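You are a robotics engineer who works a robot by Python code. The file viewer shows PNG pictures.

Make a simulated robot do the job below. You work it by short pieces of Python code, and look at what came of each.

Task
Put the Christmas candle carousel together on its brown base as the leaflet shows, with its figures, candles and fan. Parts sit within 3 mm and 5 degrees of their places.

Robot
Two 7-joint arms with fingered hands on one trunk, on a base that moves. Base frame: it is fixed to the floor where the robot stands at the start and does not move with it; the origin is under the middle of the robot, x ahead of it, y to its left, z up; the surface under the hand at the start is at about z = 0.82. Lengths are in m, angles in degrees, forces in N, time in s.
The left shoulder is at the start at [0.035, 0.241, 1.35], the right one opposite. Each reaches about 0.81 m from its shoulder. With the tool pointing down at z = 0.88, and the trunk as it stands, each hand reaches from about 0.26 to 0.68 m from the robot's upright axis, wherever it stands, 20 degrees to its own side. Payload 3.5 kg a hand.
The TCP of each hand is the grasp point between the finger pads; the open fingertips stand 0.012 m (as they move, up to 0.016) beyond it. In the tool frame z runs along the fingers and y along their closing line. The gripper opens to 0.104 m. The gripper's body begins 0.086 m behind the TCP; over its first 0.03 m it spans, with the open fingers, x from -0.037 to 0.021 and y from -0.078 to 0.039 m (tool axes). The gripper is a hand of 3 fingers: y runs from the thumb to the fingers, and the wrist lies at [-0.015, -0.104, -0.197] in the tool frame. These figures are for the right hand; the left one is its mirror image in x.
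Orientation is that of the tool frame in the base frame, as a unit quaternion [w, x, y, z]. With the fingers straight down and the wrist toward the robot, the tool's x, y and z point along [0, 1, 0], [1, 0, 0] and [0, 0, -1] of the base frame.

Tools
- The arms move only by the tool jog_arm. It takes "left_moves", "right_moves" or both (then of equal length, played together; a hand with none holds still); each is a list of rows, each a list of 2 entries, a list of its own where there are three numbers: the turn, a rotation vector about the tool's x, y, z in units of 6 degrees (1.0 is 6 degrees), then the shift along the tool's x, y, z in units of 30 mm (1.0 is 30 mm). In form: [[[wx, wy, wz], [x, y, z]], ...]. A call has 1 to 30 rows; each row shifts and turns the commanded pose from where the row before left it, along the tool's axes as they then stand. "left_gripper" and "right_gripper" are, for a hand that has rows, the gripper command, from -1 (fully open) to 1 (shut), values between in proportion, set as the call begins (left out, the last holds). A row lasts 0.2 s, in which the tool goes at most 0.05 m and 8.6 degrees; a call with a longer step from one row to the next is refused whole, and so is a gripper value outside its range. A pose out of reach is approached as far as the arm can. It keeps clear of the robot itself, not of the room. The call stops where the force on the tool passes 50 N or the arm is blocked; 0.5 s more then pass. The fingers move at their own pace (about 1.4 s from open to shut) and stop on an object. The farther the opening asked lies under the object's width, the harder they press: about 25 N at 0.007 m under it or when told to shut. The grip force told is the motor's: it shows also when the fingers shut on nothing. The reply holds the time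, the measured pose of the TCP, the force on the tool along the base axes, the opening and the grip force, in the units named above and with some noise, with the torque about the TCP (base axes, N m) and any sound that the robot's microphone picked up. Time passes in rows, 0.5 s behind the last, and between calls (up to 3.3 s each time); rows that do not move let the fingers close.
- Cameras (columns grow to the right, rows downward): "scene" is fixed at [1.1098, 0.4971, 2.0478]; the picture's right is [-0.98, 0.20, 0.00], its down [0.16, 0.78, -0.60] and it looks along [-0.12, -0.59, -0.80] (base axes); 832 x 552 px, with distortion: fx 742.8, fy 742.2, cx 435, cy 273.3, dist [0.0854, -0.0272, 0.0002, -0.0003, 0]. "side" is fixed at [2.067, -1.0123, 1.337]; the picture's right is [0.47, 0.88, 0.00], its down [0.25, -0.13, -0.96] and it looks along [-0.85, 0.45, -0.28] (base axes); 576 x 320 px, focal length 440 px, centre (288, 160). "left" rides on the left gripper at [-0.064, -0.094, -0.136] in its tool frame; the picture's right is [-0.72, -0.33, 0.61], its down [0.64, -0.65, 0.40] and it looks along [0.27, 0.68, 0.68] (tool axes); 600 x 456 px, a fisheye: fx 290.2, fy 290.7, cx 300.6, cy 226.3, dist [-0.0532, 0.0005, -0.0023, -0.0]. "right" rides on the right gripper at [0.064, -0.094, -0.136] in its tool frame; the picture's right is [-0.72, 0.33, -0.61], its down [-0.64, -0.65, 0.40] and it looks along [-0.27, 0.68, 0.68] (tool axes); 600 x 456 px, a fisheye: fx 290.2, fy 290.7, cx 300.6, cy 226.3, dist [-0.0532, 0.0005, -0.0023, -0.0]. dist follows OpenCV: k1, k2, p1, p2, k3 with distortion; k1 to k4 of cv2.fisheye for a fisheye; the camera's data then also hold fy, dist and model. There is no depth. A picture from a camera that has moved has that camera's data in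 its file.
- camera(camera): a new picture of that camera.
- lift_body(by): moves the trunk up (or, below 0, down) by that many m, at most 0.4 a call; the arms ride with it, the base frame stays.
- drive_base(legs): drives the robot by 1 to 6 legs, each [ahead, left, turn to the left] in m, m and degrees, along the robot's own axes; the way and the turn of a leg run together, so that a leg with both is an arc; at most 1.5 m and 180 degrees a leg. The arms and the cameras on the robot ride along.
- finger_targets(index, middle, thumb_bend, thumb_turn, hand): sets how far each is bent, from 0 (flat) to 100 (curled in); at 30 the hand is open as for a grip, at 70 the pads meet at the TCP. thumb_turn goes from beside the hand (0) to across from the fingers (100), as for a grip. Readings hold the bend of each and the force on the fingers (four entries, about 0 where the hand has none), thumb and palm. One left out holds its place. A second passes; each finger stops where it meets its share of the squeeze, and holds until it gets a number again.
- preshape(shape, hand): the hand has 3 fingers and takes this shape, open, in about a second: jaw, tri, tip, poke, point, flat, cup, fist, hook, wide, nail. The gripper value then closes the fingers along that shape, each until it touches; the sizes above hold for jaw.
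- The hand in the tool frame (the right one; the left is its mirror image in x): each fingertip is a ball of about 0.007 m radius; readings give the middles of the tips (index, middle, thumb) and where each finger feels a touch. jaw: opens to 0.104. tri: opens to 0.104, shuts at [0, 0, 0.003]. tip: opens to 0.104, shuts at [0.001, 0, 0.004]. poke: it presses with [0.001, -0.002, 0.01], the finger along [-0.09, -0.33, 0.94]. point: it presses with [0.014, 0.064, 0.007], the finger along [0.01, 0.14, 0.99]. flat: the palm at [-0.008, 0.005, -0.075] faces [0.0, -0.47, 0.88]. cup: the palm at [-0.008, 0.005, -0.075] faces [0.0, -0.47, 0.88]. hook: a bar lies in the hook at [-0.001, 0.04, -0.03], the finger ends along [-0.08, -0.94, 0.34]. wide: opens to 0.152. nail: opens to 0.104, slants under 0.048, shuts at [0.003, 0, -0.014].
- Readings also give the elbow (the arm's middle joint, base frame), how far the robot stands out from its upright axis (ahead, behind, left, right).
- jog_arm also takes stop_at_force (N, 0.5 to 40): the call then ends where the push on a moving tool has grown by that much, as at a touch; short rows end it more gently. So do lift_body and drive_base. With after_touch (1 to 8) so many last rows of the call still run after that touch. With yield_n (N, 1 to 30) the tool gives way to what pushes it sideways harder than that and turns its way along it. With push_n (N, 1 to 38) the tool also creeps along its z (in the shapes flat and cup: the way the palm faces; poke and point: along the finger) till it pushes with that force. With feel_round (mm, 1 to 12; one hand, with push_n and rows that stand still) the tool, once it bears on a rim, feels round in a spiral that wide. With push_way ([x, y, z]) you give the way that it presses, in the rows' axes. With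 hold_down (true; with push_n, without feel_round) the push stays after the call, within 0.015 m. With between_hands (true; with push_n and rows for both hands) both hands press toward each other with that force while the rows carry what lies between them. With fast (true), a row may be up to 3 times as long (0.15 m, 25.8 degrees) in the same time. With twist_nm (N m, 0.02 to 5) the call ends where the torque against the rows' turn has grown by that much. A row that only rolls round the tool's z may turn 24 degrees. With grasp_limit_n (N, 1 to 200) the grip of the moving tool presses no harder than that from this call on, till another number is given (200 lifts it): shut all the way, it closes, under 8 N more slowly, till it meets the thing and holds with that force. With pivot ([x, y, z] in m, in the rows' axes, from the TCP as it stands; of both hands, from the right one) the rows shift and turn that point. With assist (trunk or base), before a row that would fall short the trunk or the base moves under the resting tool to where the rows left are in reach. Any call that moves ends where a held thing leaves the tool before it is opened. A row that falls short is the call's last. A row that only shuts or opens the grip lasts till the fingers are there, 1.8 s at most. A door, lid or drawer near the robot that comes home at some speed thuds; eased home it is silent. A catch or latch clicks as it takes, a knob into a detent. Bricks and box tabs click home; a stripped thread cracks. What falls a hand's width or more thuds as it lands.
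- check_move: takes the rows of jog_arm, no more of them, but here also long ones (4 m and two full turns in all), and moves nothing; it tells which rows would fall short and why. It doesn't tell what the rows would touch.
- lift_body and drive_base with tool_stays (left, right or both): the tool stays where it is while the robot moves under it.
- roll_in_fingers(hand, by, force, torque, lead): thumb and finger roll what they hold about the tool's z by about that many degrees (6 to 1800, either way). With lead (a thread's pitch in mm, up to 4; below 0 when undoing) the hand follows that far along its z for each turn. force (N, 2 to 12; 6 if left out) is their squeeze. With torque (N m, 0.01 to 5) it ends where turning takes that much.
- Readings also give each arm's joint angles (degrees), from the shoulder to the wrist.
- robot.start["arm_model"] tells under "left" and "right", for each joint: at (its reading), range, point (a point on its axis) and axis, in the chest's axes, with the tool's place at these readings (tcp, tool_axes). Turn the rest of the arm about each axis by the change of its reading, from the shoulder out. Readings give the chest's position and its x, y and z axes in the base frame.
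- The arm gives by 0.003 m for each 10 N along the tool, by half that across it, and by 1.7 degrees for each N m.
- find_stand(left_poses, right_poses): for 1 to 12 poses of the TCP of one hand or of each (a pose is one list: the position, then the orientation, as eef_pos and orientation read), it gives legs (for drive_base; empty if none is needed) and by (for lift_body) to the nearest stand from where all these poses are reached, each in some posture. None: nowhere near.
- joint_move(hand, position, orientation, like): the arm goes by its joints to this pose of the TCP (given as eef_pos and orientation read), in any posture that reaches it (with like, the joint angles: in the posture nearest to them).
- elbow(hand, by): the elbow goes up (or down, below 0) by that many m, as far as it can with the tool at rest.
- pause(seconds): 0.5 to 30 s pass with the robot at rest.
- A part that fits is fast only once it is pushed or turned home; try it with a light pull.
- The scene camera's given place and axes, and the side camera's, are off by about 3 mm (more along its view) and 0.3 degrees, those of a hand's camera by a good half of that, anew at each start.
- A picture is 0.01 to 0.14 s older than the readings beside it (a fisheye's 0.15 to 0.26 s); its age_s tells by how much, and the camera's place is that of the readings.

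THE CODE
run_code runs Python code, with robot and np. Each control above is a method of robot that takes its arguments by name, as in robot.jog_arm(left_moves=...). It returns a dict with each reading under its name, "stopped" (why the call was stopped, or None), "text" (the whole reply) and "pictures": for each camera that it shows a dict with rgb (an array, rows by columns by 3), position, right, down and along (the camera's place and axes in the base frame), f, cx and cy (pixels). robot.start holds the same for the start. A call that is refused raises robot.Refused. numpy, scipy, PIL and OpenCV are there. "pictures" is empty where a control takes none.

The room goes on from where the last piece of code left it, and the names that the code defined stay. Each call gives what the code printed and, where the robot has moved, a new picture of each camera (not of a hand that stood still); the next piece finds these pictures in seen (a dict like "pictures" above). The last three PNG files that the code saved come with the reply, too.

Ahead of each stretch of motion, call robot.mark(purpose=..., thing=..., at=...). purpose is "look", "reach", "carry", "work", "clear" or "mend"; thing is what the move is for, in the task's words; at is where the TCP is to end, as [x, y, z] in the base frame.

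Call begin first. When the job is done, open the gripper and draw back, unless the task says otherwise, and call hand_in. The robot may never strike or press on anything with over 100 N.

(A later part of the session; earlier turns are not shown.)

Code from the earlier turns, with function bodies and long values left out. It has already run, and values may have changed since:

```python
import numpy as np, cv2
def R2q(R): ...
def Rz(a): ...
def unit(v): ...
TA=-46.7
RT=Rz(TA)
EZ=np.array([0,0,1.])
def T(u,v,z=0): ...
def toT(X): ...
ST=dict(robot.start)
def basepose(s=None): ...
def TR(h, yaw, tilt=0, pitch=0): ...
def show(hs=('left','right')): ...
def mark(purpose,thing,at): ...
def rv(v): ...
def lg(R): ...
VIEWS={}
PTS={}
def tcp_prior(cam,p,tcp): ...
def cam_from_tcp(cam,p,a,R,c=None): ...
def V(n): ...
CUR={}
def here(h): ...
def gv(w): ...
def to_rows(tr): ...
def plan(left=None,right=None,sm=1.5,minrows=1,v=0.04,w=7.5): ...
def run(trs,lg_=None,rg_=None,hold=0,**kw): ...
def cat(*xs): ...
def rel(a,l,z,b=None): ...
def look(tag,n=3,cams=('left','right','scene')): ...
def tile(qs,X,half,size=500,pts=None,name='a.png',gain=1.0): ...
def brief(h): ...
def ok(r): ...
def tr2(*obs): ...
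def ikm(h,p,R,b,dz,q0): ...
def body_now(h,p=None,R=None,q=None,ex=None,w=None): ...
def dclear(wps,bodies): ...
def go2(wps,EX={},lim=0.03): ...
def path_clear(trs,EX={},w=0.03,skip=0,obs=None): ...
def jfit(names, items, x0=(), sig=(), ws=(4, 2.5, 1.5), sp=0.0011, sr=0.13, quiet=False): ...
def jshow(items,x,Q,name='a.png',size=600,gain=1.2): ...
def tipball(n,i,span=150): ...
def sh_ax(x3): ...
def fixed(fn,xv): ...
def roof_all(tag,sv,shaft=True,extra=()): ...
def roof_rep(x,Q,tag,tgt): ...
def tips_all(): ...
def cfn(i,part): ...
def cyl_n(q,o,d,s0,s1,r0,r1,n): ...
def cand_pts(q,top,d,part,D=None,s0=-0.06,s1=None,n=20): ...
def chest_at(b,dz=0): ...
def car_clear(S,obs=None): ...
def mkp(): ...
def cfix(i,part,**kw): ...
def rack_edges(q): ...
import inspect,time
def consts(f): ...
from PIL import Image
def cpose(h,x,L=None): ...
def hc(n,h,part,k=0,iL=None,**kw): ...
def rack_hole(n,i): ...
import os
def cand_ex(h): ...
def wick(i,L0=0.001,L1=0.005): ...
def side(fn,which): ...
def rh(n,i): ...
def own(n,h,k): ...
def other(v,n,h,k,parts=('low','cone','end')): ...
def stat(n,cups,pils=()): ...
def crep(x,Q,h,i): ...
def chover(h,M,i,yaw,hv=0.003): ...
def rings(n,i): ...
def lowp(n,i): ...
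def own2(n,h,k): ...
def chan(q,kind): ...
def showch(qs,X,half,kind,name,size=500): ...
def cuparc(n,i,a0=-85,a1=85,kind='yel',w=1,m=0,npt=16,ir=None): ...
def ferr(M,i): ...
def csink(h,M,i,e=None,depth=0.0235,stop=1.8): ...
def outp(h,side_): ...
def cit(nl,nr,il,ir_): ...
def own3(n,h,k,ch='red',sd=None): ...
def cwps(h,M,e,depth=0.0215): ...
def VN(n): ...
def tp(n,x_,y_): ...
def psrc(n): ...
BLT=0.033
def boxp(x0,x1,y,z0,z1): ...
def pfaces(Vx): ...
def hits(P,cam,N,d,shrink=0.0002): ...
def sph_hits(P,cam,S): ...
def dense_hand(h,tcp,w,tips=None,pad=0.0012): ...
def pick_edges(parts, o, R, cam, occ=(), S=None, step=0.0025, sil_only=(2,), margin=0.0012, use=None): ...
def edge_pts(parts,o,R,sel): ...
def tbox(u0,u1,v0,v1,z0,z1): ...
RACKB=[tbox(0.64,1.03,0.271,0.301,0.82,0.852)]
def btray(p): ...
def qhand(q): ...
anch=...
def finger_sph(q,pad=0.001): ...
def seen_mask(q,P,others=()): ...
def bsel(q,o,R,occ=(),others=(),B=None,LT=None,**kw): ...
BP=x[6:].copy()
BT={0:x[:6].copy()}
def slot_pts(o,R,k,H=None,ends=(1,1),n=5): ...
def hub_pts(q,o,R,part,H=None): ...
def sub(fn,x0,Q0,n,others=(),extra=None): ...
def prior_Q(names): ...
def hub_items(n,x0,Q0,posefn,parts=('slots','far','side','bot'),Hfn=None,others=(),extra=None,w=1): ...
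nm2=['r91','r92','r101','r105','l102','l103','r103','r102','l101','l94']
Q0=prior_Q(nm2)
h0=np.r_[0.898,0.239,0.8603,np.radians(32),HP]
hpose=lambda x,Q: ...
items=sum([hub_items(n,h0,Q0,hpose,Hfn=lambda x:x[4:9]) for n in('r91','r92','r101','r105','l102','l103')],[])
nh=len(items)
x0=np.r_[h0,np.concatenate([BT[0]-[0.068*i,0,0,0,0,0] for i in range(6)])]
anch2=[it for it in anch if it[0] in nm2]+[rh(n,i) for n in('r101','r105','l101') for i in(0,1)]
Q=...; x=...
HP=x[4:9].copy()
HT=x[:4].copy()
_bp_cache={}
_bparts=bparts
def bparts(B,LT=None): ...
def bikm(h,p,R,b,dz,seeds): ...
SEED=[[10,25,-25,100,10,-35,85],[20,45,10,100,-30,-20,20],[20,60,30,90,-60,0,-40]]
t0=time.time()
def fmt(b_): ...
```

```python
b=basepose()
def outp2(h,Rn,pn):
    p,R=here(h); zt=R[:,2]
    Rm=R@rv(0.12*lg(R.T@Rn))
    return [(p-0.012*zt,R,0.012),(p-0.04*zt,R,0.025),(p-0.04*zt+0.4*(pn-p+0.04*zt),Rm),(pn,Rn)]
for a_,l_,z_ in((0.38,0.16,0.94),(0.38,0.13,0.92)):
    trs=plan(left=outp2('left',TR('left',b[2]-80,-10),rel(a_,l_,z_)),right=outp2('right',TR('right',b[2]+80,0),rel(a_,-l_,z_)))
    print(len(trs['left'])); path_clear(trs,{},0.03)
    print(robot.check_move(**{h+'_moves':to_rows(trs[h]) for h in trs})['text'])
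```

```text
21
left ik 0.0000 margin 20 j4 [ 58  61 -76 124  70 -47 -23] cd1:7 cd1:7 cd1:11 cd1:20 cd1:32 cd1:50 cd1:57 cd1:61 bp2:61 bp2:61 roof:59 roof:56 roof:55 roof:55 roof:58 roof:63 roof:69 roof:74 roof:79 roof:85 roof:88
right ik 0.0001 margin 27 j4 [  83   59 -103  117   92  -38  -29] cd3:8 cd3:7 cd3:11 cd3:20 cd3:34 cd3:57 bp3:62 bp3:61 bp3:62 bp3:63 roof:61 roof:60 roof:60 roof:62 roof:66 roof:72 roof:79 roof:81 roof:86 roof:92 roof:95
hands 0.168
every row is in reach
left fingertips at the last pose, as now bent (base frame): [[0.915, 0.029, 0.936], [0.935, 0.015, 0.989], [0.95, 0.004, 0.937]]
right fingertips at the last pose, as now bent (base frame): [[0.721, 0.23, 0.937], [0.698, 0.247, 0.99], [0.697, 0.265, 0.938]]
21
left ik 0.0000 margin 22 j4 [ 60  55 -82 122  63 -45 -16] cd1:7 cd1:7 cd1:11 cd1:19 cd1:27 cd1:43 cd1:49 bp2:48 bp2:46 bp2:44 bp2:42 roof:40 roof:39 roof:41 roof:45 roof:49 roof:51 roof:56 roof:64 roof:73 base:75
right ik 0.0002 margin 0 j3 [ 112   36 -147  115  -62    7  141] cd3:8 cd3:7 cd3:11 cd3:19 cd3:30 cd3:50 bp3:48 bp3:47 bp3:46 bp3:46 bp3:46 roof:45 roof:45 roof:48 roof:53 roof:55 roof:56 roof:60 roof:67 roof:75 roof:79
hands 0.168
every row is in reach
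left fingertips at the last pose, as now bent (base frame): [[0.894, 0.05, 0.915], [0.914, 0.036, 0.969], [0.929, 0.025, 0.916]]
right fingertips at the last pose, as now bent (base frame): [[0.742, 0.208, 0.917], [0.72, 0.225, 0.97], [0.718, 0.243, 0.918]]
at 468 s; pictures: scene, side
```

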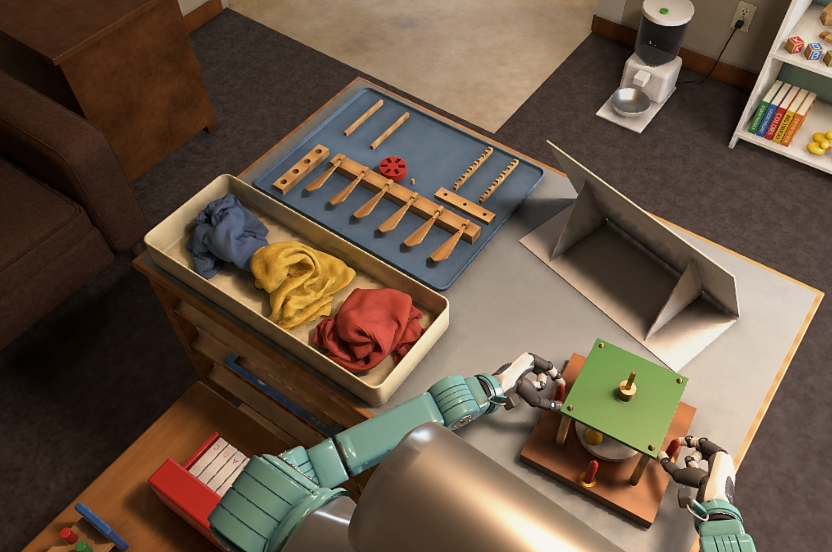

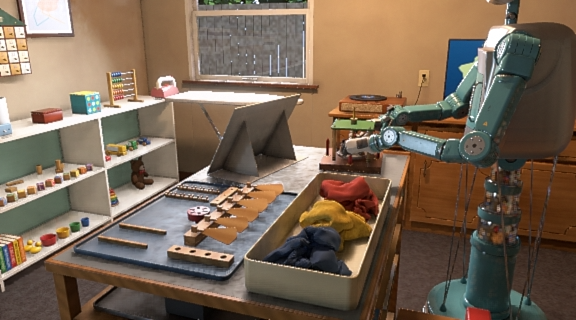

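```python
trs=plan(left=outp2('left',TR('left',b[2]-75,-10),rel(0.38,0.17,0.95)),right=outp2('right',TR('right',b[2]+70,0),rel(0.38,-0.17,0.95)))
r_=run(trs,hold=1); ok(r_); show(); print(ST['stands out'],[toT(np.array(ST[h+'_elbow'])).round(3) for h in('left','right')])
l,r,s=look('109')
tile([l,r,s],PTS['b0']+0.06*EZ,0.15,650,name='a.png',gain=1.2)
B={h:body_now(h) for h in('left','right')}
for w_ in ([(-0.41,0.58,0),(-0.2,-0.425,90),(0.80,-0.425,90)],[(-0.42,0.6,0),(-0.2,-0.43,90),(0.82,-0.43,90),(1.0,-0.27,90)]): print(dclear(w_,B))
```

```text
left miss mm [ 0.3  0.6 -0.4] deg [ 0.   0.1 -0.2]
right miss mm [0.8 0.  0.3] deg [-0.4  0.1  0.2]
t 472.3 stop None base [  0.184   1.091 -89.1  ] chest z 1.272
left [0.3602 0.714  0.9496] y [-0.963 -0.271  0.002] z [ 0.045 -0.167 -0.985] w 0.0271 g 0.0 F [ 0.4  0.1 -0.3] q [ 57  63 -74 127  66 -47 -16]
right [0.0208 0.7081 0.9503] y [ 0.946 -0.324  0.001] z [-0.001 -0.006 -1.   ] w 0.0291 g 0.1 F [ 0.  -0.4 -0.4] q [ 77  63 -95 122  80 -41 -14]
[0.418, 0.24, 0.565, 0.562] [array([0.687, 0.917, 1.181]), array([-0.31 ,  0.884,  1.222])]
tile l109 (np.int64(118), np.int64(129)) 3.125
tile r109 (np.int64(285), np.int64(100)) 3.186
tile s109 (np.int64(517), np.int64(316)) 3.283
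{'base': 0.051, 'lcar': 0.095}
{'base': 0.02, 'lcar': 0.095}
at 472 s; pictures: scene, right, left, side, a.png
```

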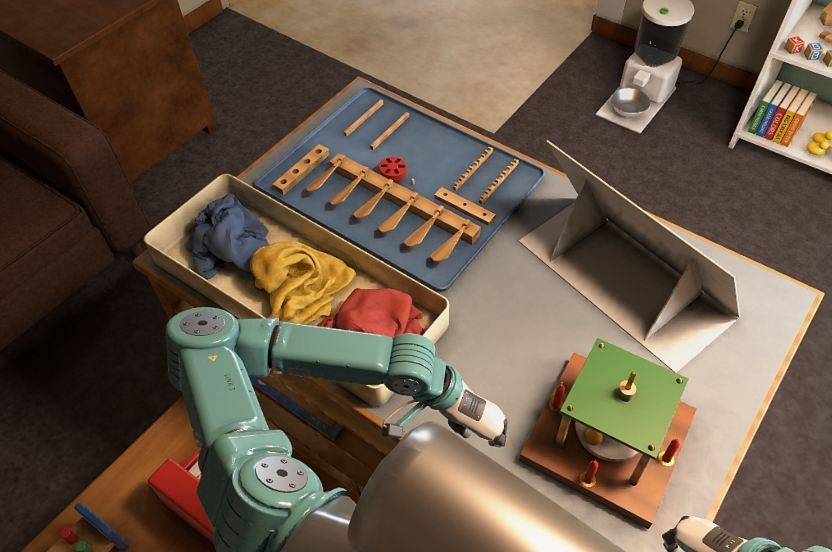

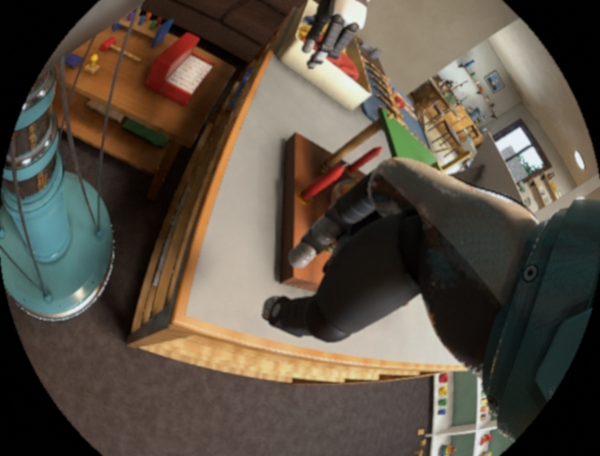

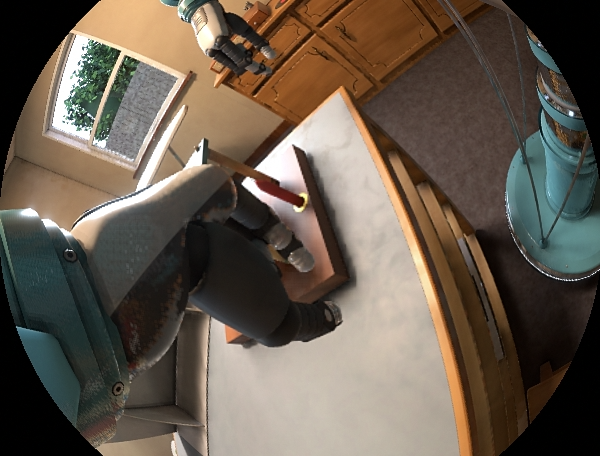

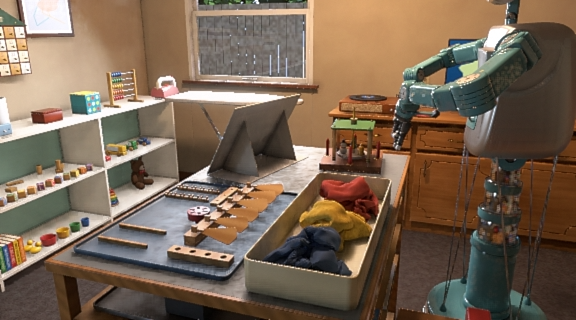

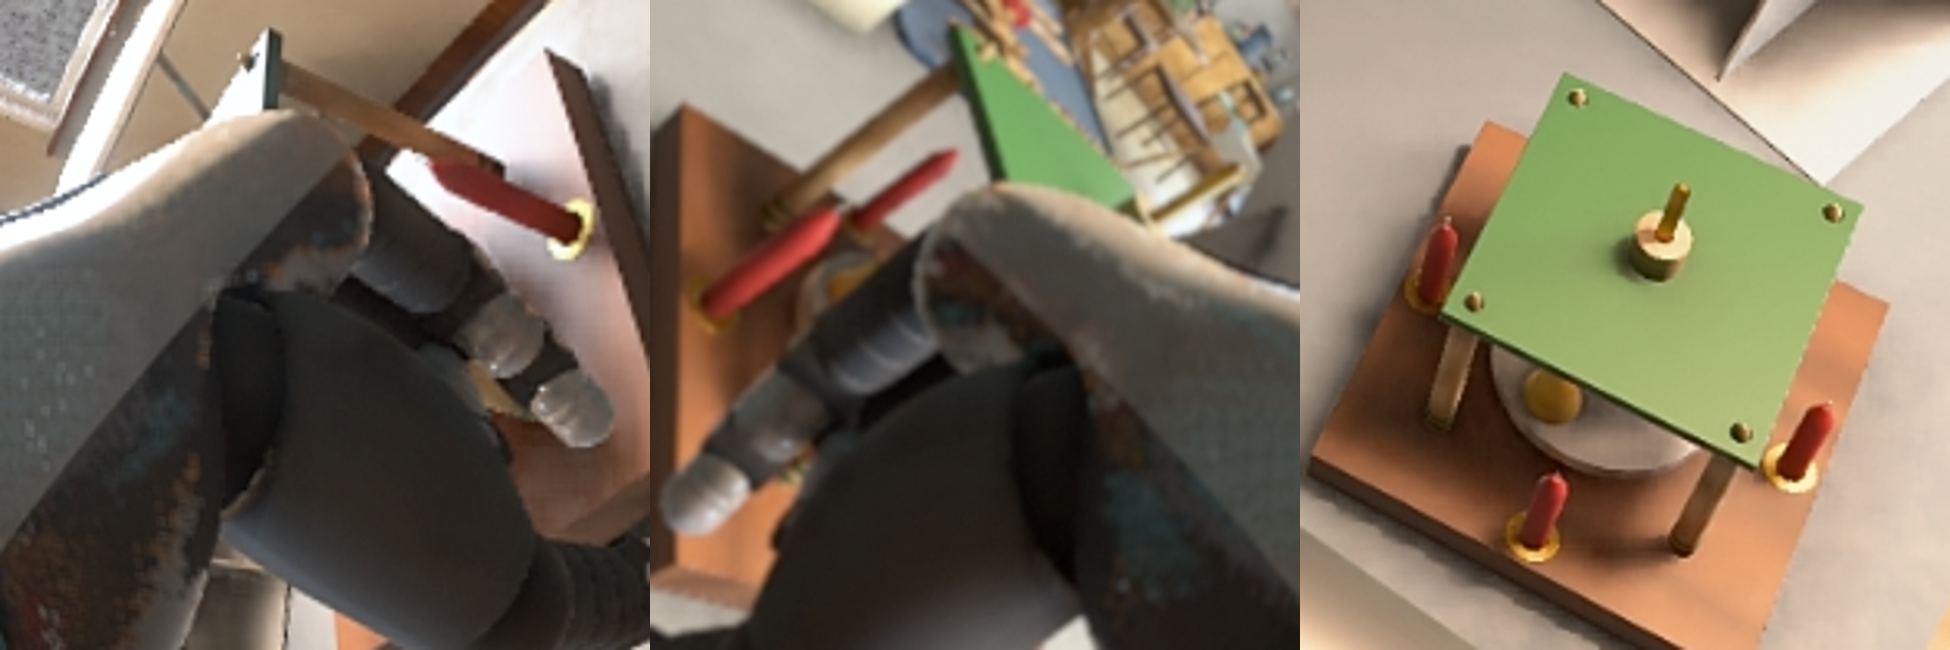

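```python
mark('reach','hub',T(HT[0],HT[1],0.852))
go2([(-0.41,0.58,0),(-0.2,-0.425,90),(0.78,-0.425,90)])
go2([(0.98,-0.275,90)]); show()
l,r,s=look('110')
```

```text
{'base': 0.051, 'lcar': 0.095}
{'cut short': 'leg 1, 2'}
base [ 0.791 -0.418 90.1  ]
{'base': 0.025}
base [ 0.979 -0.266 89.9  ]
t 488.5 stop None base [ 0.979 -0.266 89.9  ] chest z 1.2736
left [0.8099 0.1091 0.9495] y [ 0.966  0.26  -0.   ] z [-0.045  0.165 -0.985] w 0.0271 g 0.0 F [ 1.2 -0.   0.2] q [ 57  63 -74 127  66 -47 -16]
right [1.1505 0.1096 0.9517] y [-0.942  0.336 -0.   ] z [ 0.001  0.002 -1.   ] w 0.0291 g 0.0 F [-0.6 -0.3 -0.1] q [ 77  63 -95 122  80 -41 -14]
at 488 s; pictures: scene, right, left, side
```

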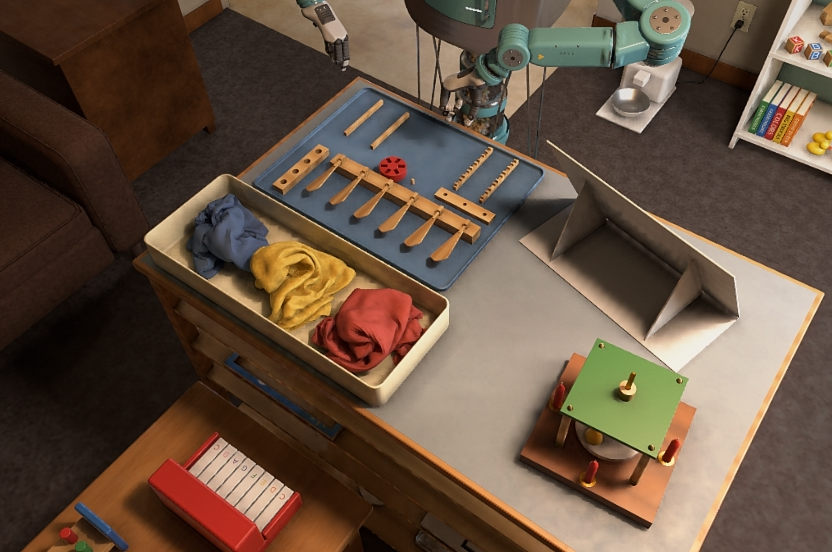

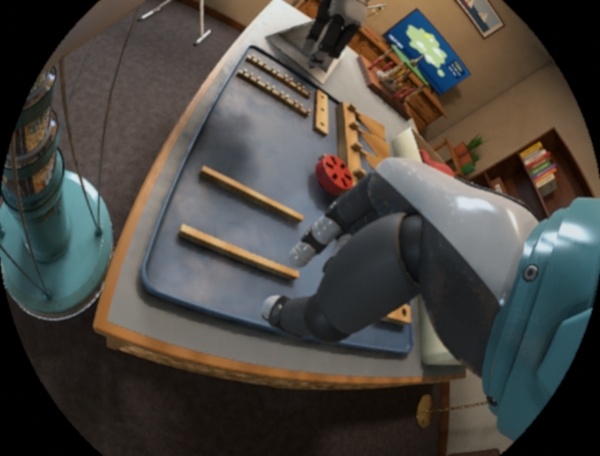

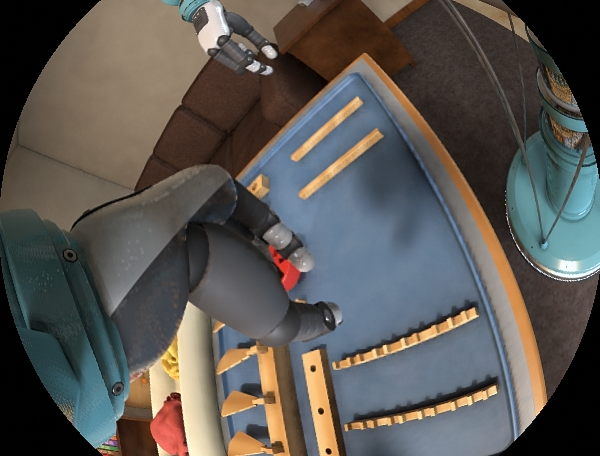

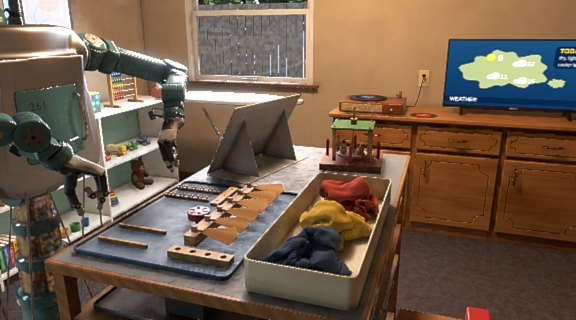

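```python
tr2((V('l61'),(271+(1190-650)/5.078,78+435/5.078)),(V('l102'),(181+12/6.25,278+325/6.25)))
HUBC=T(*HT[:3]); GHH=0.009
Rh=TR('left',15,-10); ph=HUBC-GHH*EZ-Rh@np.array([0,0,0.0035])
p,R=here('left')
trs=plan(left=[(ph+0.045*EZ+0.2*(p-ph)*[1,1,0],Rh,0.03),(ph+0.025*EZ,Rh,0.018),(ph,Rh,0.009)])
OBT={'hub':(HT[:2],0.0305,0.8605)}; OBT.update({'tab%d'%i:(BT[i][:2],0.008,0.868) for i in range(6)})
path_clear(trs,{},0.078,obs=OBT)
```

```text
tri [0.8497 0.23   0.8357] miss mm [0.4, 0.4]
left ik 0.0000 margin 17 j4 [ 58  31 -77  84  70 -42 -32] leaf:91 leaf:87 leaf:80 hub:62 hub:44 hub:31 hub:22 hub:15 hub:11 hub:8 hub:8 hub:8
hands 0.192
at 488 s; pictures: none, as the robot has not moved
```

```python
r_=run(trs,lg_=gv(0.076),hold=2); ok(r_); brief('left')
l,r,s=look('111')
Q0=prior_Q(['l111','r111']); hfix=lambda x,Q:(T(*HT[:3]),Rz(TA+np.degrees(HT[3])))
items=hub_items('l111',[],Q0,hfix)+hub_items('r111',[],Q0,hfix,others=[Q0['l111']])+[('r111','col',tipball('l111',0),0,0.5)]
x,Q=jfit(['l111','r111'],items,ws=(4,2.5,1.5))
a,R=Q['l111']['tcp']; tp_=Q['l111']['tips']; e=a+R@((tp_[0]+tp_[2])/2)-(HUBC-GHH*EZ); print('pinch-target',(e@RT*1000).round(1),'tool',(e@R*1000).round(1))
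jshow(items,x,Q,size=700,name='c.png')
```

```text
left miss mm [-2.3 -1.2  1.7] deg [ 0.  -0.3  0.1]
left w 0.0781 g 0.0 ff [0.0, 0.0, 0.1, 0.0, 0.0, 0.0] tips [[0.0001, 0.0455, 0.0037], [0.0086, -0.004, -0.0465], [-0.0002, -0.0455, 0.0028]] touch None F [-0.2 -0.2 -0.2]
jfit ['4/80', '0/12', '0/5', '0/17', '21/83', '1/16', '0/5', '0/15', '7/12']
  l111 [ 0.4 -3.2 -2.3] [0.04 0.01 0.05] sd [0.6 0.4 0.6]
  r111 [-1.4 -4.3 -1.9] [ 0.09  0.08 -0.32] sd [0.6 1.  0.8]
pinch-target [-1.8 -4.7 -0.9] tool [-4.2 -3.   0.2]
at 491 s; pictures: scene, left, side, c.png
```

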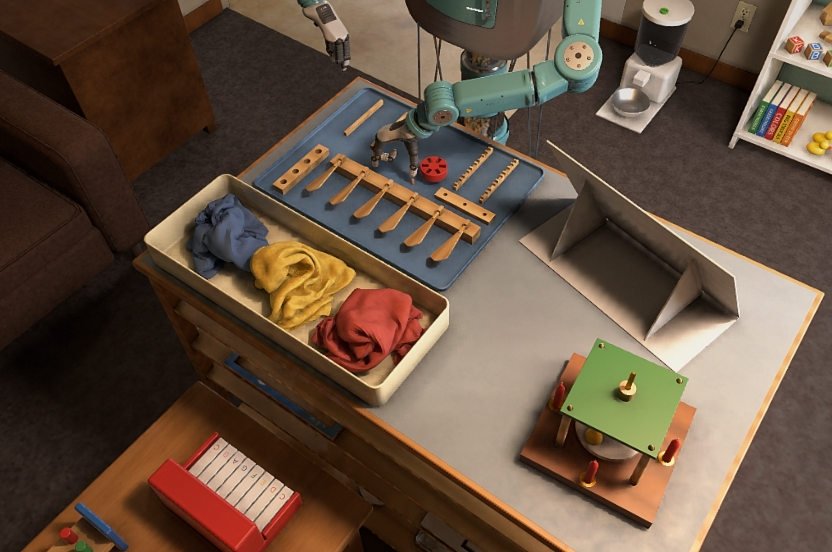

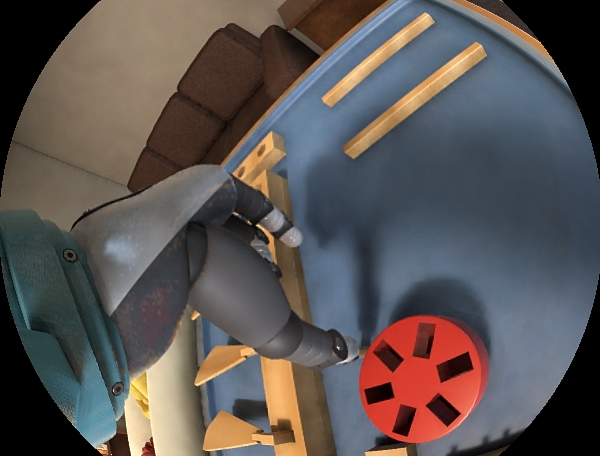

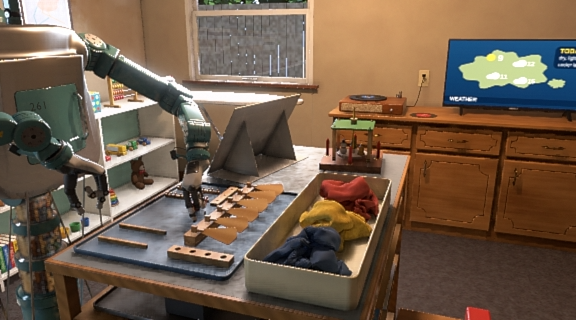

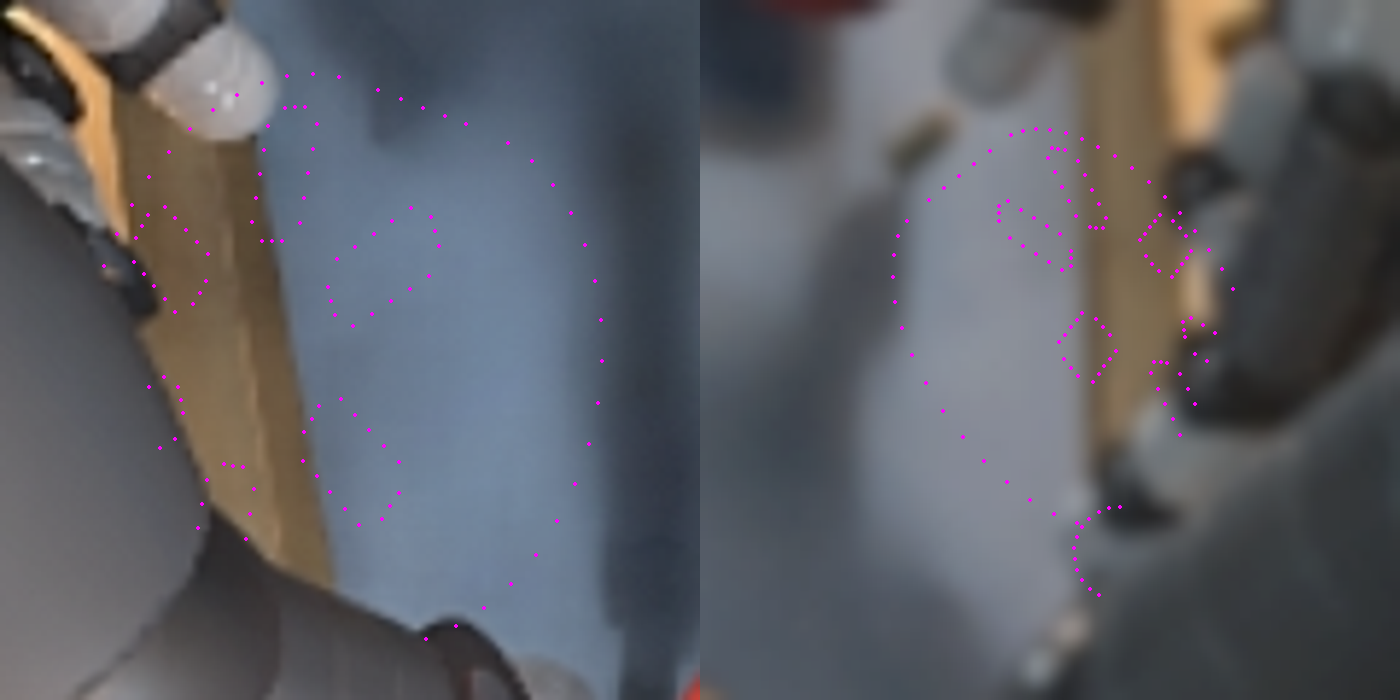

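```python
print(r_['text'])
l2,r2,s2=look('112')
s110=None
fs=sorted([f for f in os.listdir('pics') if f.endswith('scene.png')],key=lambda f:int(f.split('_')[0]))
print(fs[-12:])
ims=[Image.open('pics/'+f).crop((340,110,500,230)).resize((640,480),Image.BICUBIC) for f in (fs[0],fs[-9],fs[-1])]
Image.fromarray(np.hstack([np.array(i_) for i_ in ims])).save('a.png')
Image.fromarray(np.hstack([l2['rgb'],r2['rgb']]).astype(np.uint8)).resize((1800,684),Image.LANCZOS).save('b.png')
print([toT(p_).round(3).tolist() for p_,_ in trs['left']])
```

```text
clock: 491.1
left_eef_pos: [0.959, -0.7075, 0.8567]
left_orientation: [-0.04, 0.869, 0.486, 0.077]
left_ft_force: [1.0, 0.3, 0.0]
left_mean force: [-0.29, 0.01, -0.24]
left_moment: [0.0, -0.04, 0.0]
left_gripper_width: 0.0781
left_finger_force: 0.0
left_shape: tip
left_bend: [40.0, 93.0, 40.0, 100.0]
left_finger forces: [0.0, 0.0, 0.1, 0.0, 0.0, 0.0]
left_fingertips: [[0.0001, 0.0455, 0.0037], [0.0086, -0.004, -0.0465], [-0.0002, -0.0455, 0.0028]]
left_joint angles: [57.7, 31.4, -76.1, 83.8, 69.8, -43.1, -32.4]
left_elbow: [0.586, -0.6559, 1.1136]
right_eef_pos: [1.0405, -0.9789, 0.9512]
right_orientation: [0.002, -0.205, 0.979, 0.0]
right_ft_force: [0.8, 0.4, -0.6]
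right_mean force: [-0.18, 0.03, -0.43]
right_moment: [0.01, 0.03, -0.01]
right_gripper_width: 0.0291
right_finger_force: 0.1
right_shape: tip
right_bend: [59.0, 93.0, 59.0, 100.0]
right_finger forces: [0.1, 0.0, 0.1, 0.0, 0.0, 0.0]
right_fingertips: [[-0.0003, 0.0214, 0.004], [-0.0091, -0.004, -0.0476], [-0.0001, -0.021, 0.0029]]
right_joint angles: [77.0, 63.2, -94.7, 121.8, 80.3, -40.7, -13.7]
right_elbow: [1.1333, -1.3373, 1.2189]
left joints allow a turn about the tool's z of: [80.0, -160.0]
trunk travel left (down, up): [-0.366, 0.388]
robot x, y, heading: [0.6508, -1.1118, 43.2]
stands out: [0.534, 0.24, 0.446, 0.562]
chest position: [0.6683, -1.0954, 1.2721]
chest axes: [[0.7232, 0.6859, -0.0805], [-0.6882, 0.7255, 0.0], [0.0584, 0.0554, 0.9968]]
['1277_scene.png', '1286_scene.png', '1287_scene.png', '1288_scene.png', '1289_scene.png', '1297_scene.png', '1298_scene.png', '1299_scene.png', '1300_scene.png', '1307_scene.png', '1308_scene.png', '1309_scene.png']
[[0.81, 0.11, 0.949], [0.816, 0.117, 0.945], [0.83, 0.138, 0.936], [0.845, 0.16, 0.925], [0.861, 0.182, 0.914], [0.876, 0.204, 0.903], [0.887, 0.22, 0.893], [0.895, 0.231, 0.884], [0.899, 0.237, 0.875], [0.899, 0.237, 0.866], [0.899, 0.237, 0.858], [0.899, 0.237, 0.855]]
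at 491 s; pictures: a.png, b.png
```

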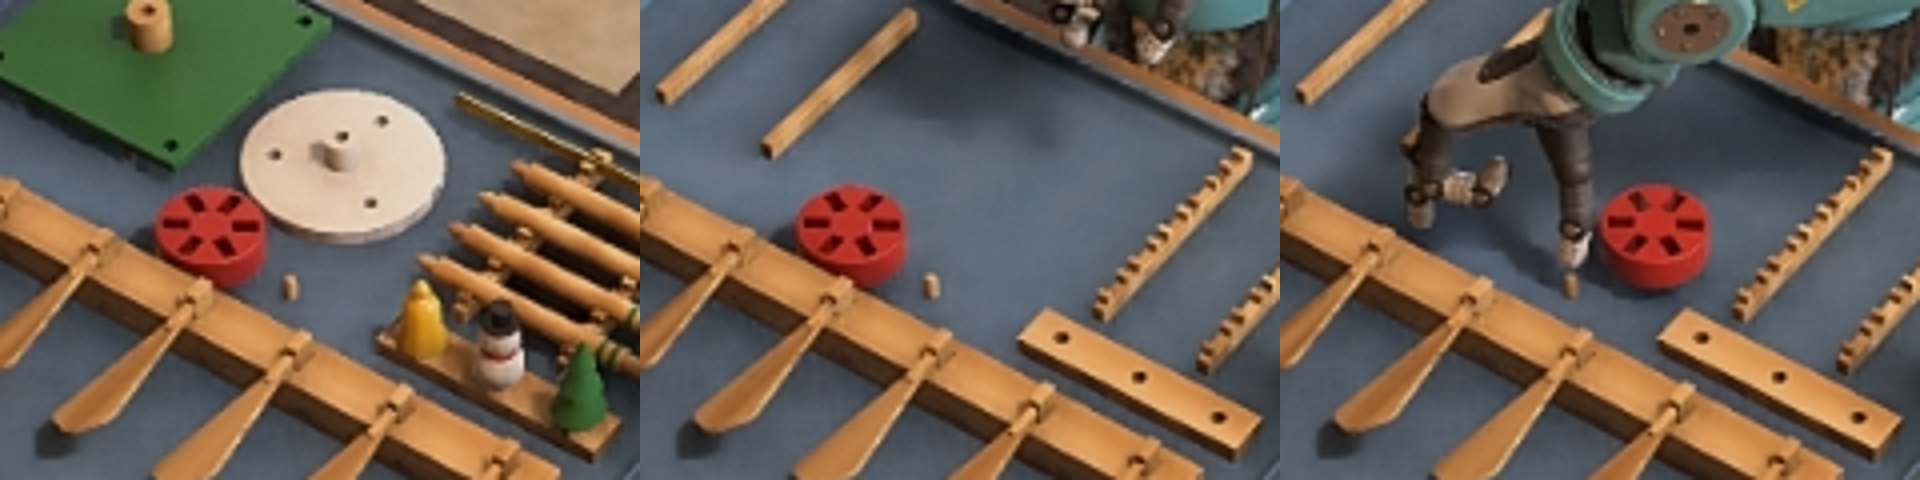

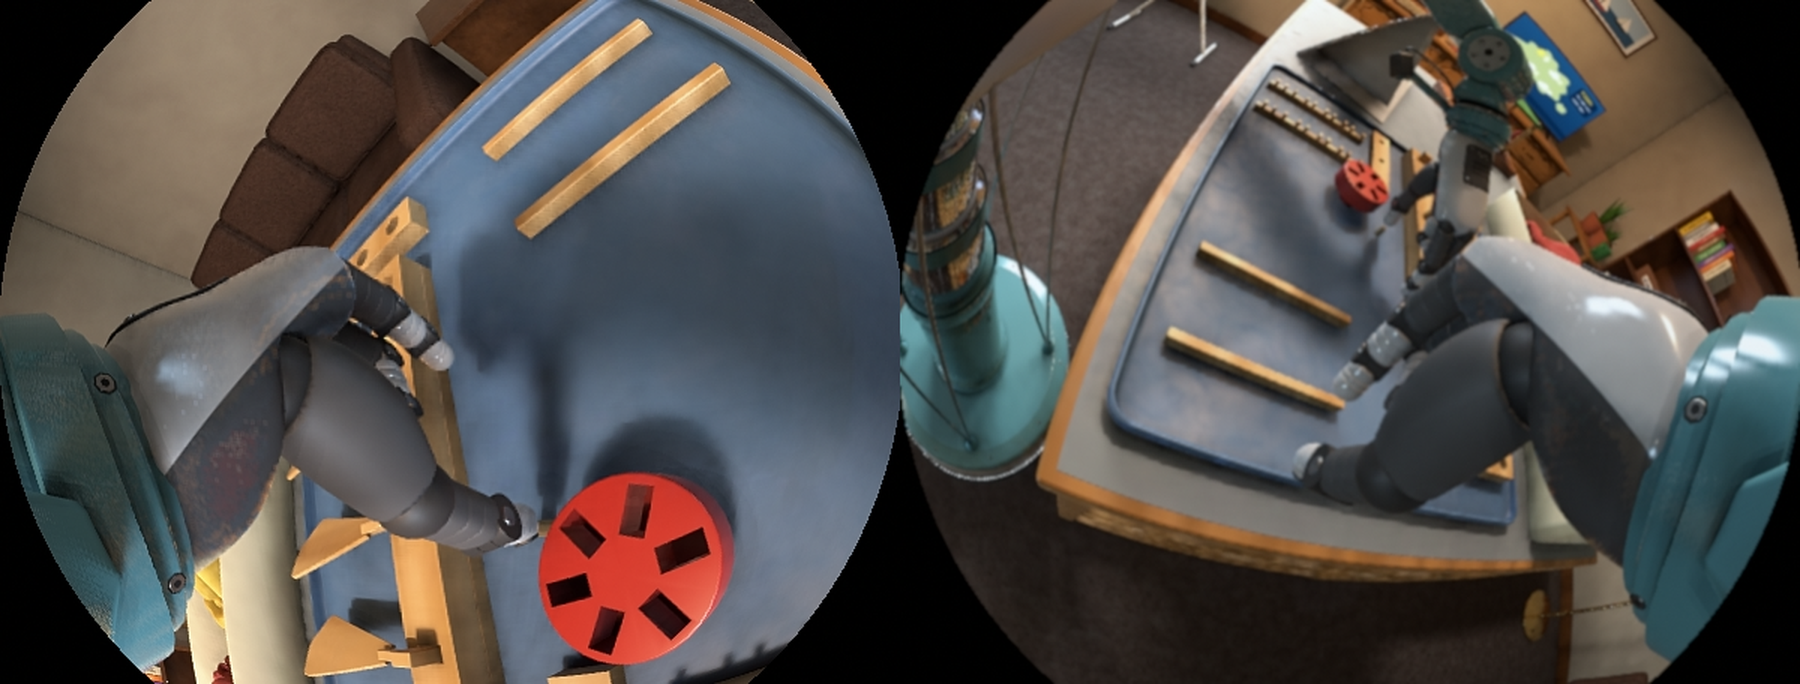

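```python
A_=np.array(Image.open('pics/1289_scene.png')).astype(int); B_=np.array(Image.open('pics/1309_scene.png')).astype(int)
Image.fromarray(np.clip(np.abs(A_-B_).sum(2)*2,0,255).astype(np.uint8)).resize((1248,828)).save('b.png')
Xn=tr2((l2,(420,378)),(r2,(308,123)),(s2,(433,166)))
Q0=prior_Q(['l112','r112']); h0=np.r_[toT(Xn)[:2],0.8605,HT[3]]
def blade_items(n,x0,Q0,posefn,occ=(),others=(),kinds=('col','RB'),LT=None,w=1,**kw):
    q=Q0[n] if isinstance(n,str) else n; sel=bsel(q,*posefn(x0,Q0),occ,others,LT=LT,**kw); out=[]
    for ks,kind in zip(((0,1),(2,)),kinds):
        s2_=[s_ for s_ in sel if s_[0] in ks]
        if kind and len(s2_)>3: out.append((n,kind,(lambda x,q,Q,sel=s2_:edge_pts(bparts(BP,LT),*posefn(x,Q),sel)),0,w))
    return out
def bfix(i): 
    o_=btray(BT[i]); return lambda x,Q:o_
x=h0
for rep_ in range(2):
    items=hub_items('l112',x,Q0,hpose)+hub_items('r112',x,Q0,hpose,others=[Q0['l112']])+hub_items(s2,x,Q0,hpose,parts=('far','side','bot'),w=0.5)
    items+=blade_items('l112',x,Q0,bfix(3),RACKB)+blade_items('l112',x,Q0,bfix(4),RACKB)
    x,Q=jfit(['l112','r112'],items,x,[.004,.004,.002,.1],ws=(6,4,2.5,1.5) if rep_==0 else (2.5,1.5))
print(x[:3],np.degrees(x[3]))
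jshow(items,x,Q,size=650,name='c.png')
```

```text
tri [0.8251 0.1827 0.8539] miss mm [1.3, 1.1, 1.0]
jfit ['55/96', '26/26', '6/10', '18/18', '93/96', '25/26', '4/10', '5/18', '26/26', '5/10', '11/18', '21/28', '38/40']
  l112 [ 0.1  2.  -1.4] [-0.09  0.19 -0.09] sd [0.3 0.3 0.3]
  r112 [0.5 0.4 0.7] [-0.02 -0.    0.03] sd [0.7 0.9 0.8]
  x [0.8231 0.1844 0.8606 0.5606] sd [0.0002 0.0004 0.0003 0.0029]
jfit ['56/96', '26/26', '6/10', '18/18', '93/96', '25/26', '4/10', '6/18', '26/26', '5/10', '12/18', '21/28', '39/40']
  l112 [ 0.1  2.  -1.3] [-0.1   0.17 -0.09] sd [0.3 0.3 0.3]
  r112 [0.5 0.4 0.7] [-0.02 -0.01  0.03] sd [0.7 0.9 0.8]
  x [0.8231 0.1844 0.8606 0.5611] sd [0.0002 0.0004 0.0003 0.0029]
[0.8231 0.1844 0.8606] 32.14822874055271
at 491 s; pictures: b.png, c.png
```

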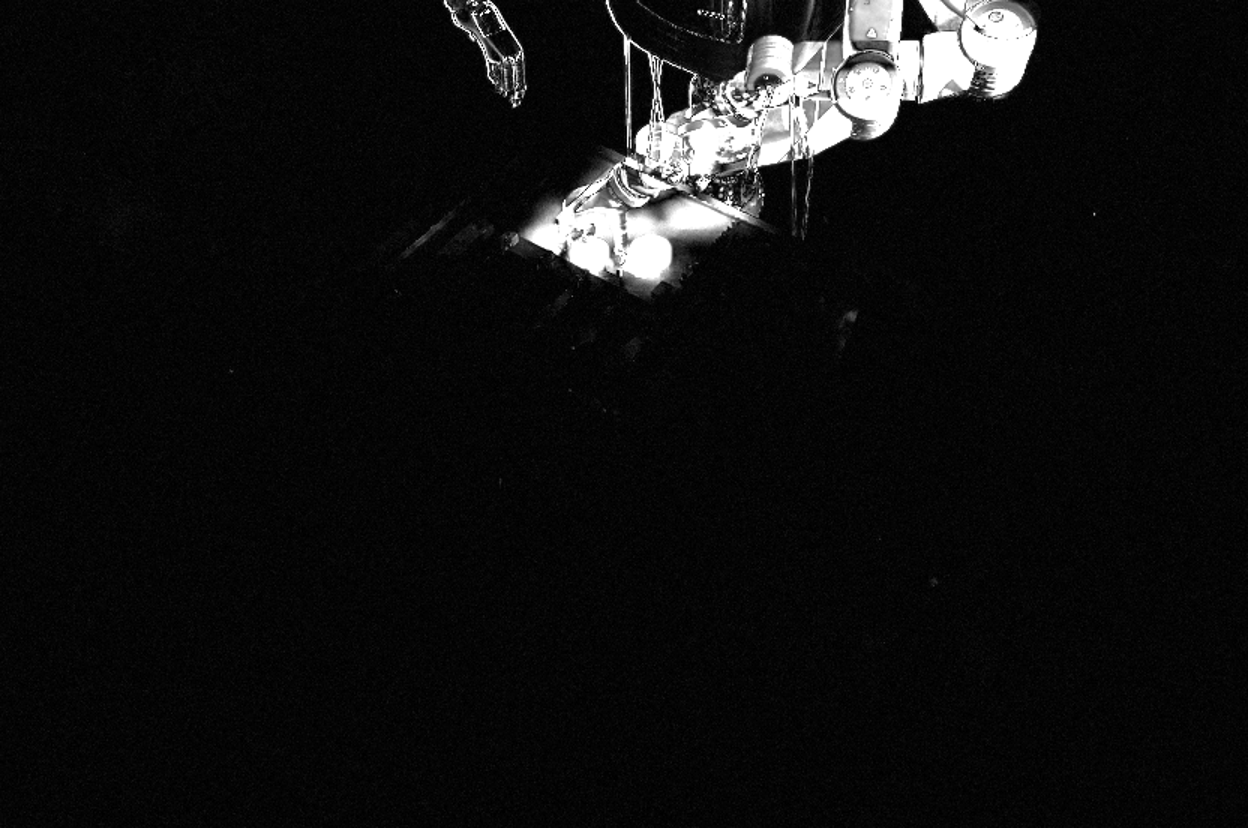

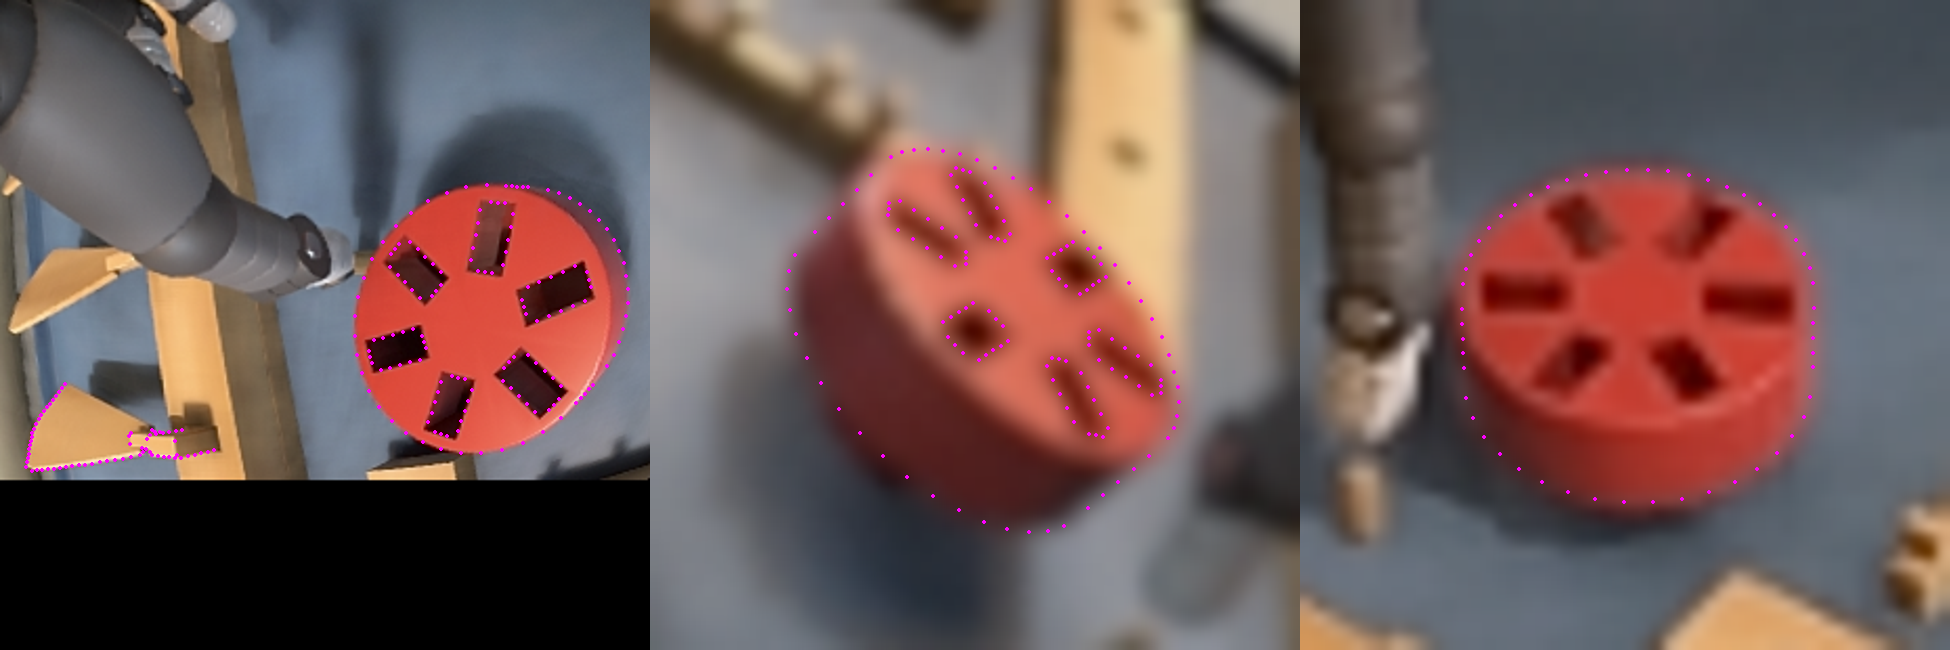

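```python
HT=x[:4].copy(); HUBC=T(*HT[:3]); OBT['hub']=(HT[:2],0.0305,0.8605)
a,R=Q['l112']['tcp']; CUR['left']=(a,R); ph=HUBC-GHH*EZ-Rh@np.array([0,0,0.0033])
trs=plan(left=[(a+0.026*EZ,Rh,0.014),(a+0.034*EZ+0.25*(ph-a),Rh,0.025),(ph+0.034*EZ+0.2*(a-ph),Rh,0.025),(ph+0.025*EZ,Rh,0.02),(ph,Rh,0.009)],sm=1.2)
path_clear(trs,{},0.078,obs=OBT)
mark('mend','hub',ph)
r_=run(trs,hold=2,stop_at_force=3); ok(r_); brief('left')
l,r,s=look('113')
Q0=prior_Q(['l113','r113']); hfix=lambda x,Q:(T(*HT[:3]),Rz(TA+np.degrees(HT[3])))
items=hub_items('l113',[],Q0,hfix)+hub_items('r113',[],Q0,hfix,others=[Q0['l113']])+[('r113','col',tipball('l113',0),0,0.5)]
x,Q=jfit(['l113','r113'],items,ws=(4,2.5,1.5))
a,R=Q['l113']['tcp']; tp_=Q['l113']['tips']; e=a+R@((tp_[0]+tp_[2])/2)-(HUBC-GHH*EZ); print('pinch-target',(e@RT*1000).round(1),'tool',(e@R*1000).round(1))
jshow(items,x,Q,size=700,name='c.png')
```

```text
left ik 0.0000 margin 43 j4 [ 53  47 -76  99  71 -40 -33] hub:5 hub:8 hub:15 hub:16 hub:18 hub:18 hub:15 hub:12 hub:8 hub:8 hub:8
hands 0.195
left miss mm [ 0.3 -1.8  0.7] deg [-0.1  0.1 -0.4]
left w 0.0781 g 0.1 ff [0.0, 0.1, 0.0, 0.1, 0.0, 0.1] tips [[0.0001, 0.0455, 0.0037], [0.0086, -0.004, -0.0465], [-0.0002, -0.0455, 0.0028]] touch None F [ 0.3 -0.3 -0.1]
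jfit ['51/77', '11/11', '5/5', '13/16', '57/62', '12/13', '3/5', '5/13', '6/12']
  l113 [-0.4  0.7 -0.2] [ 0.02 -0.09 -0.03] sd [0.3 0.1 0.3]
  r113 [0.2 0.5 0.6] [-0.03  0.01  0.03] sd [0.7 0.9 0.8]
pinch-target [ 0.2 -1.1  0.4] tool [-1.  -0.1 -0.6]
at 497 s; pictures: scene, left, side, c.png
```

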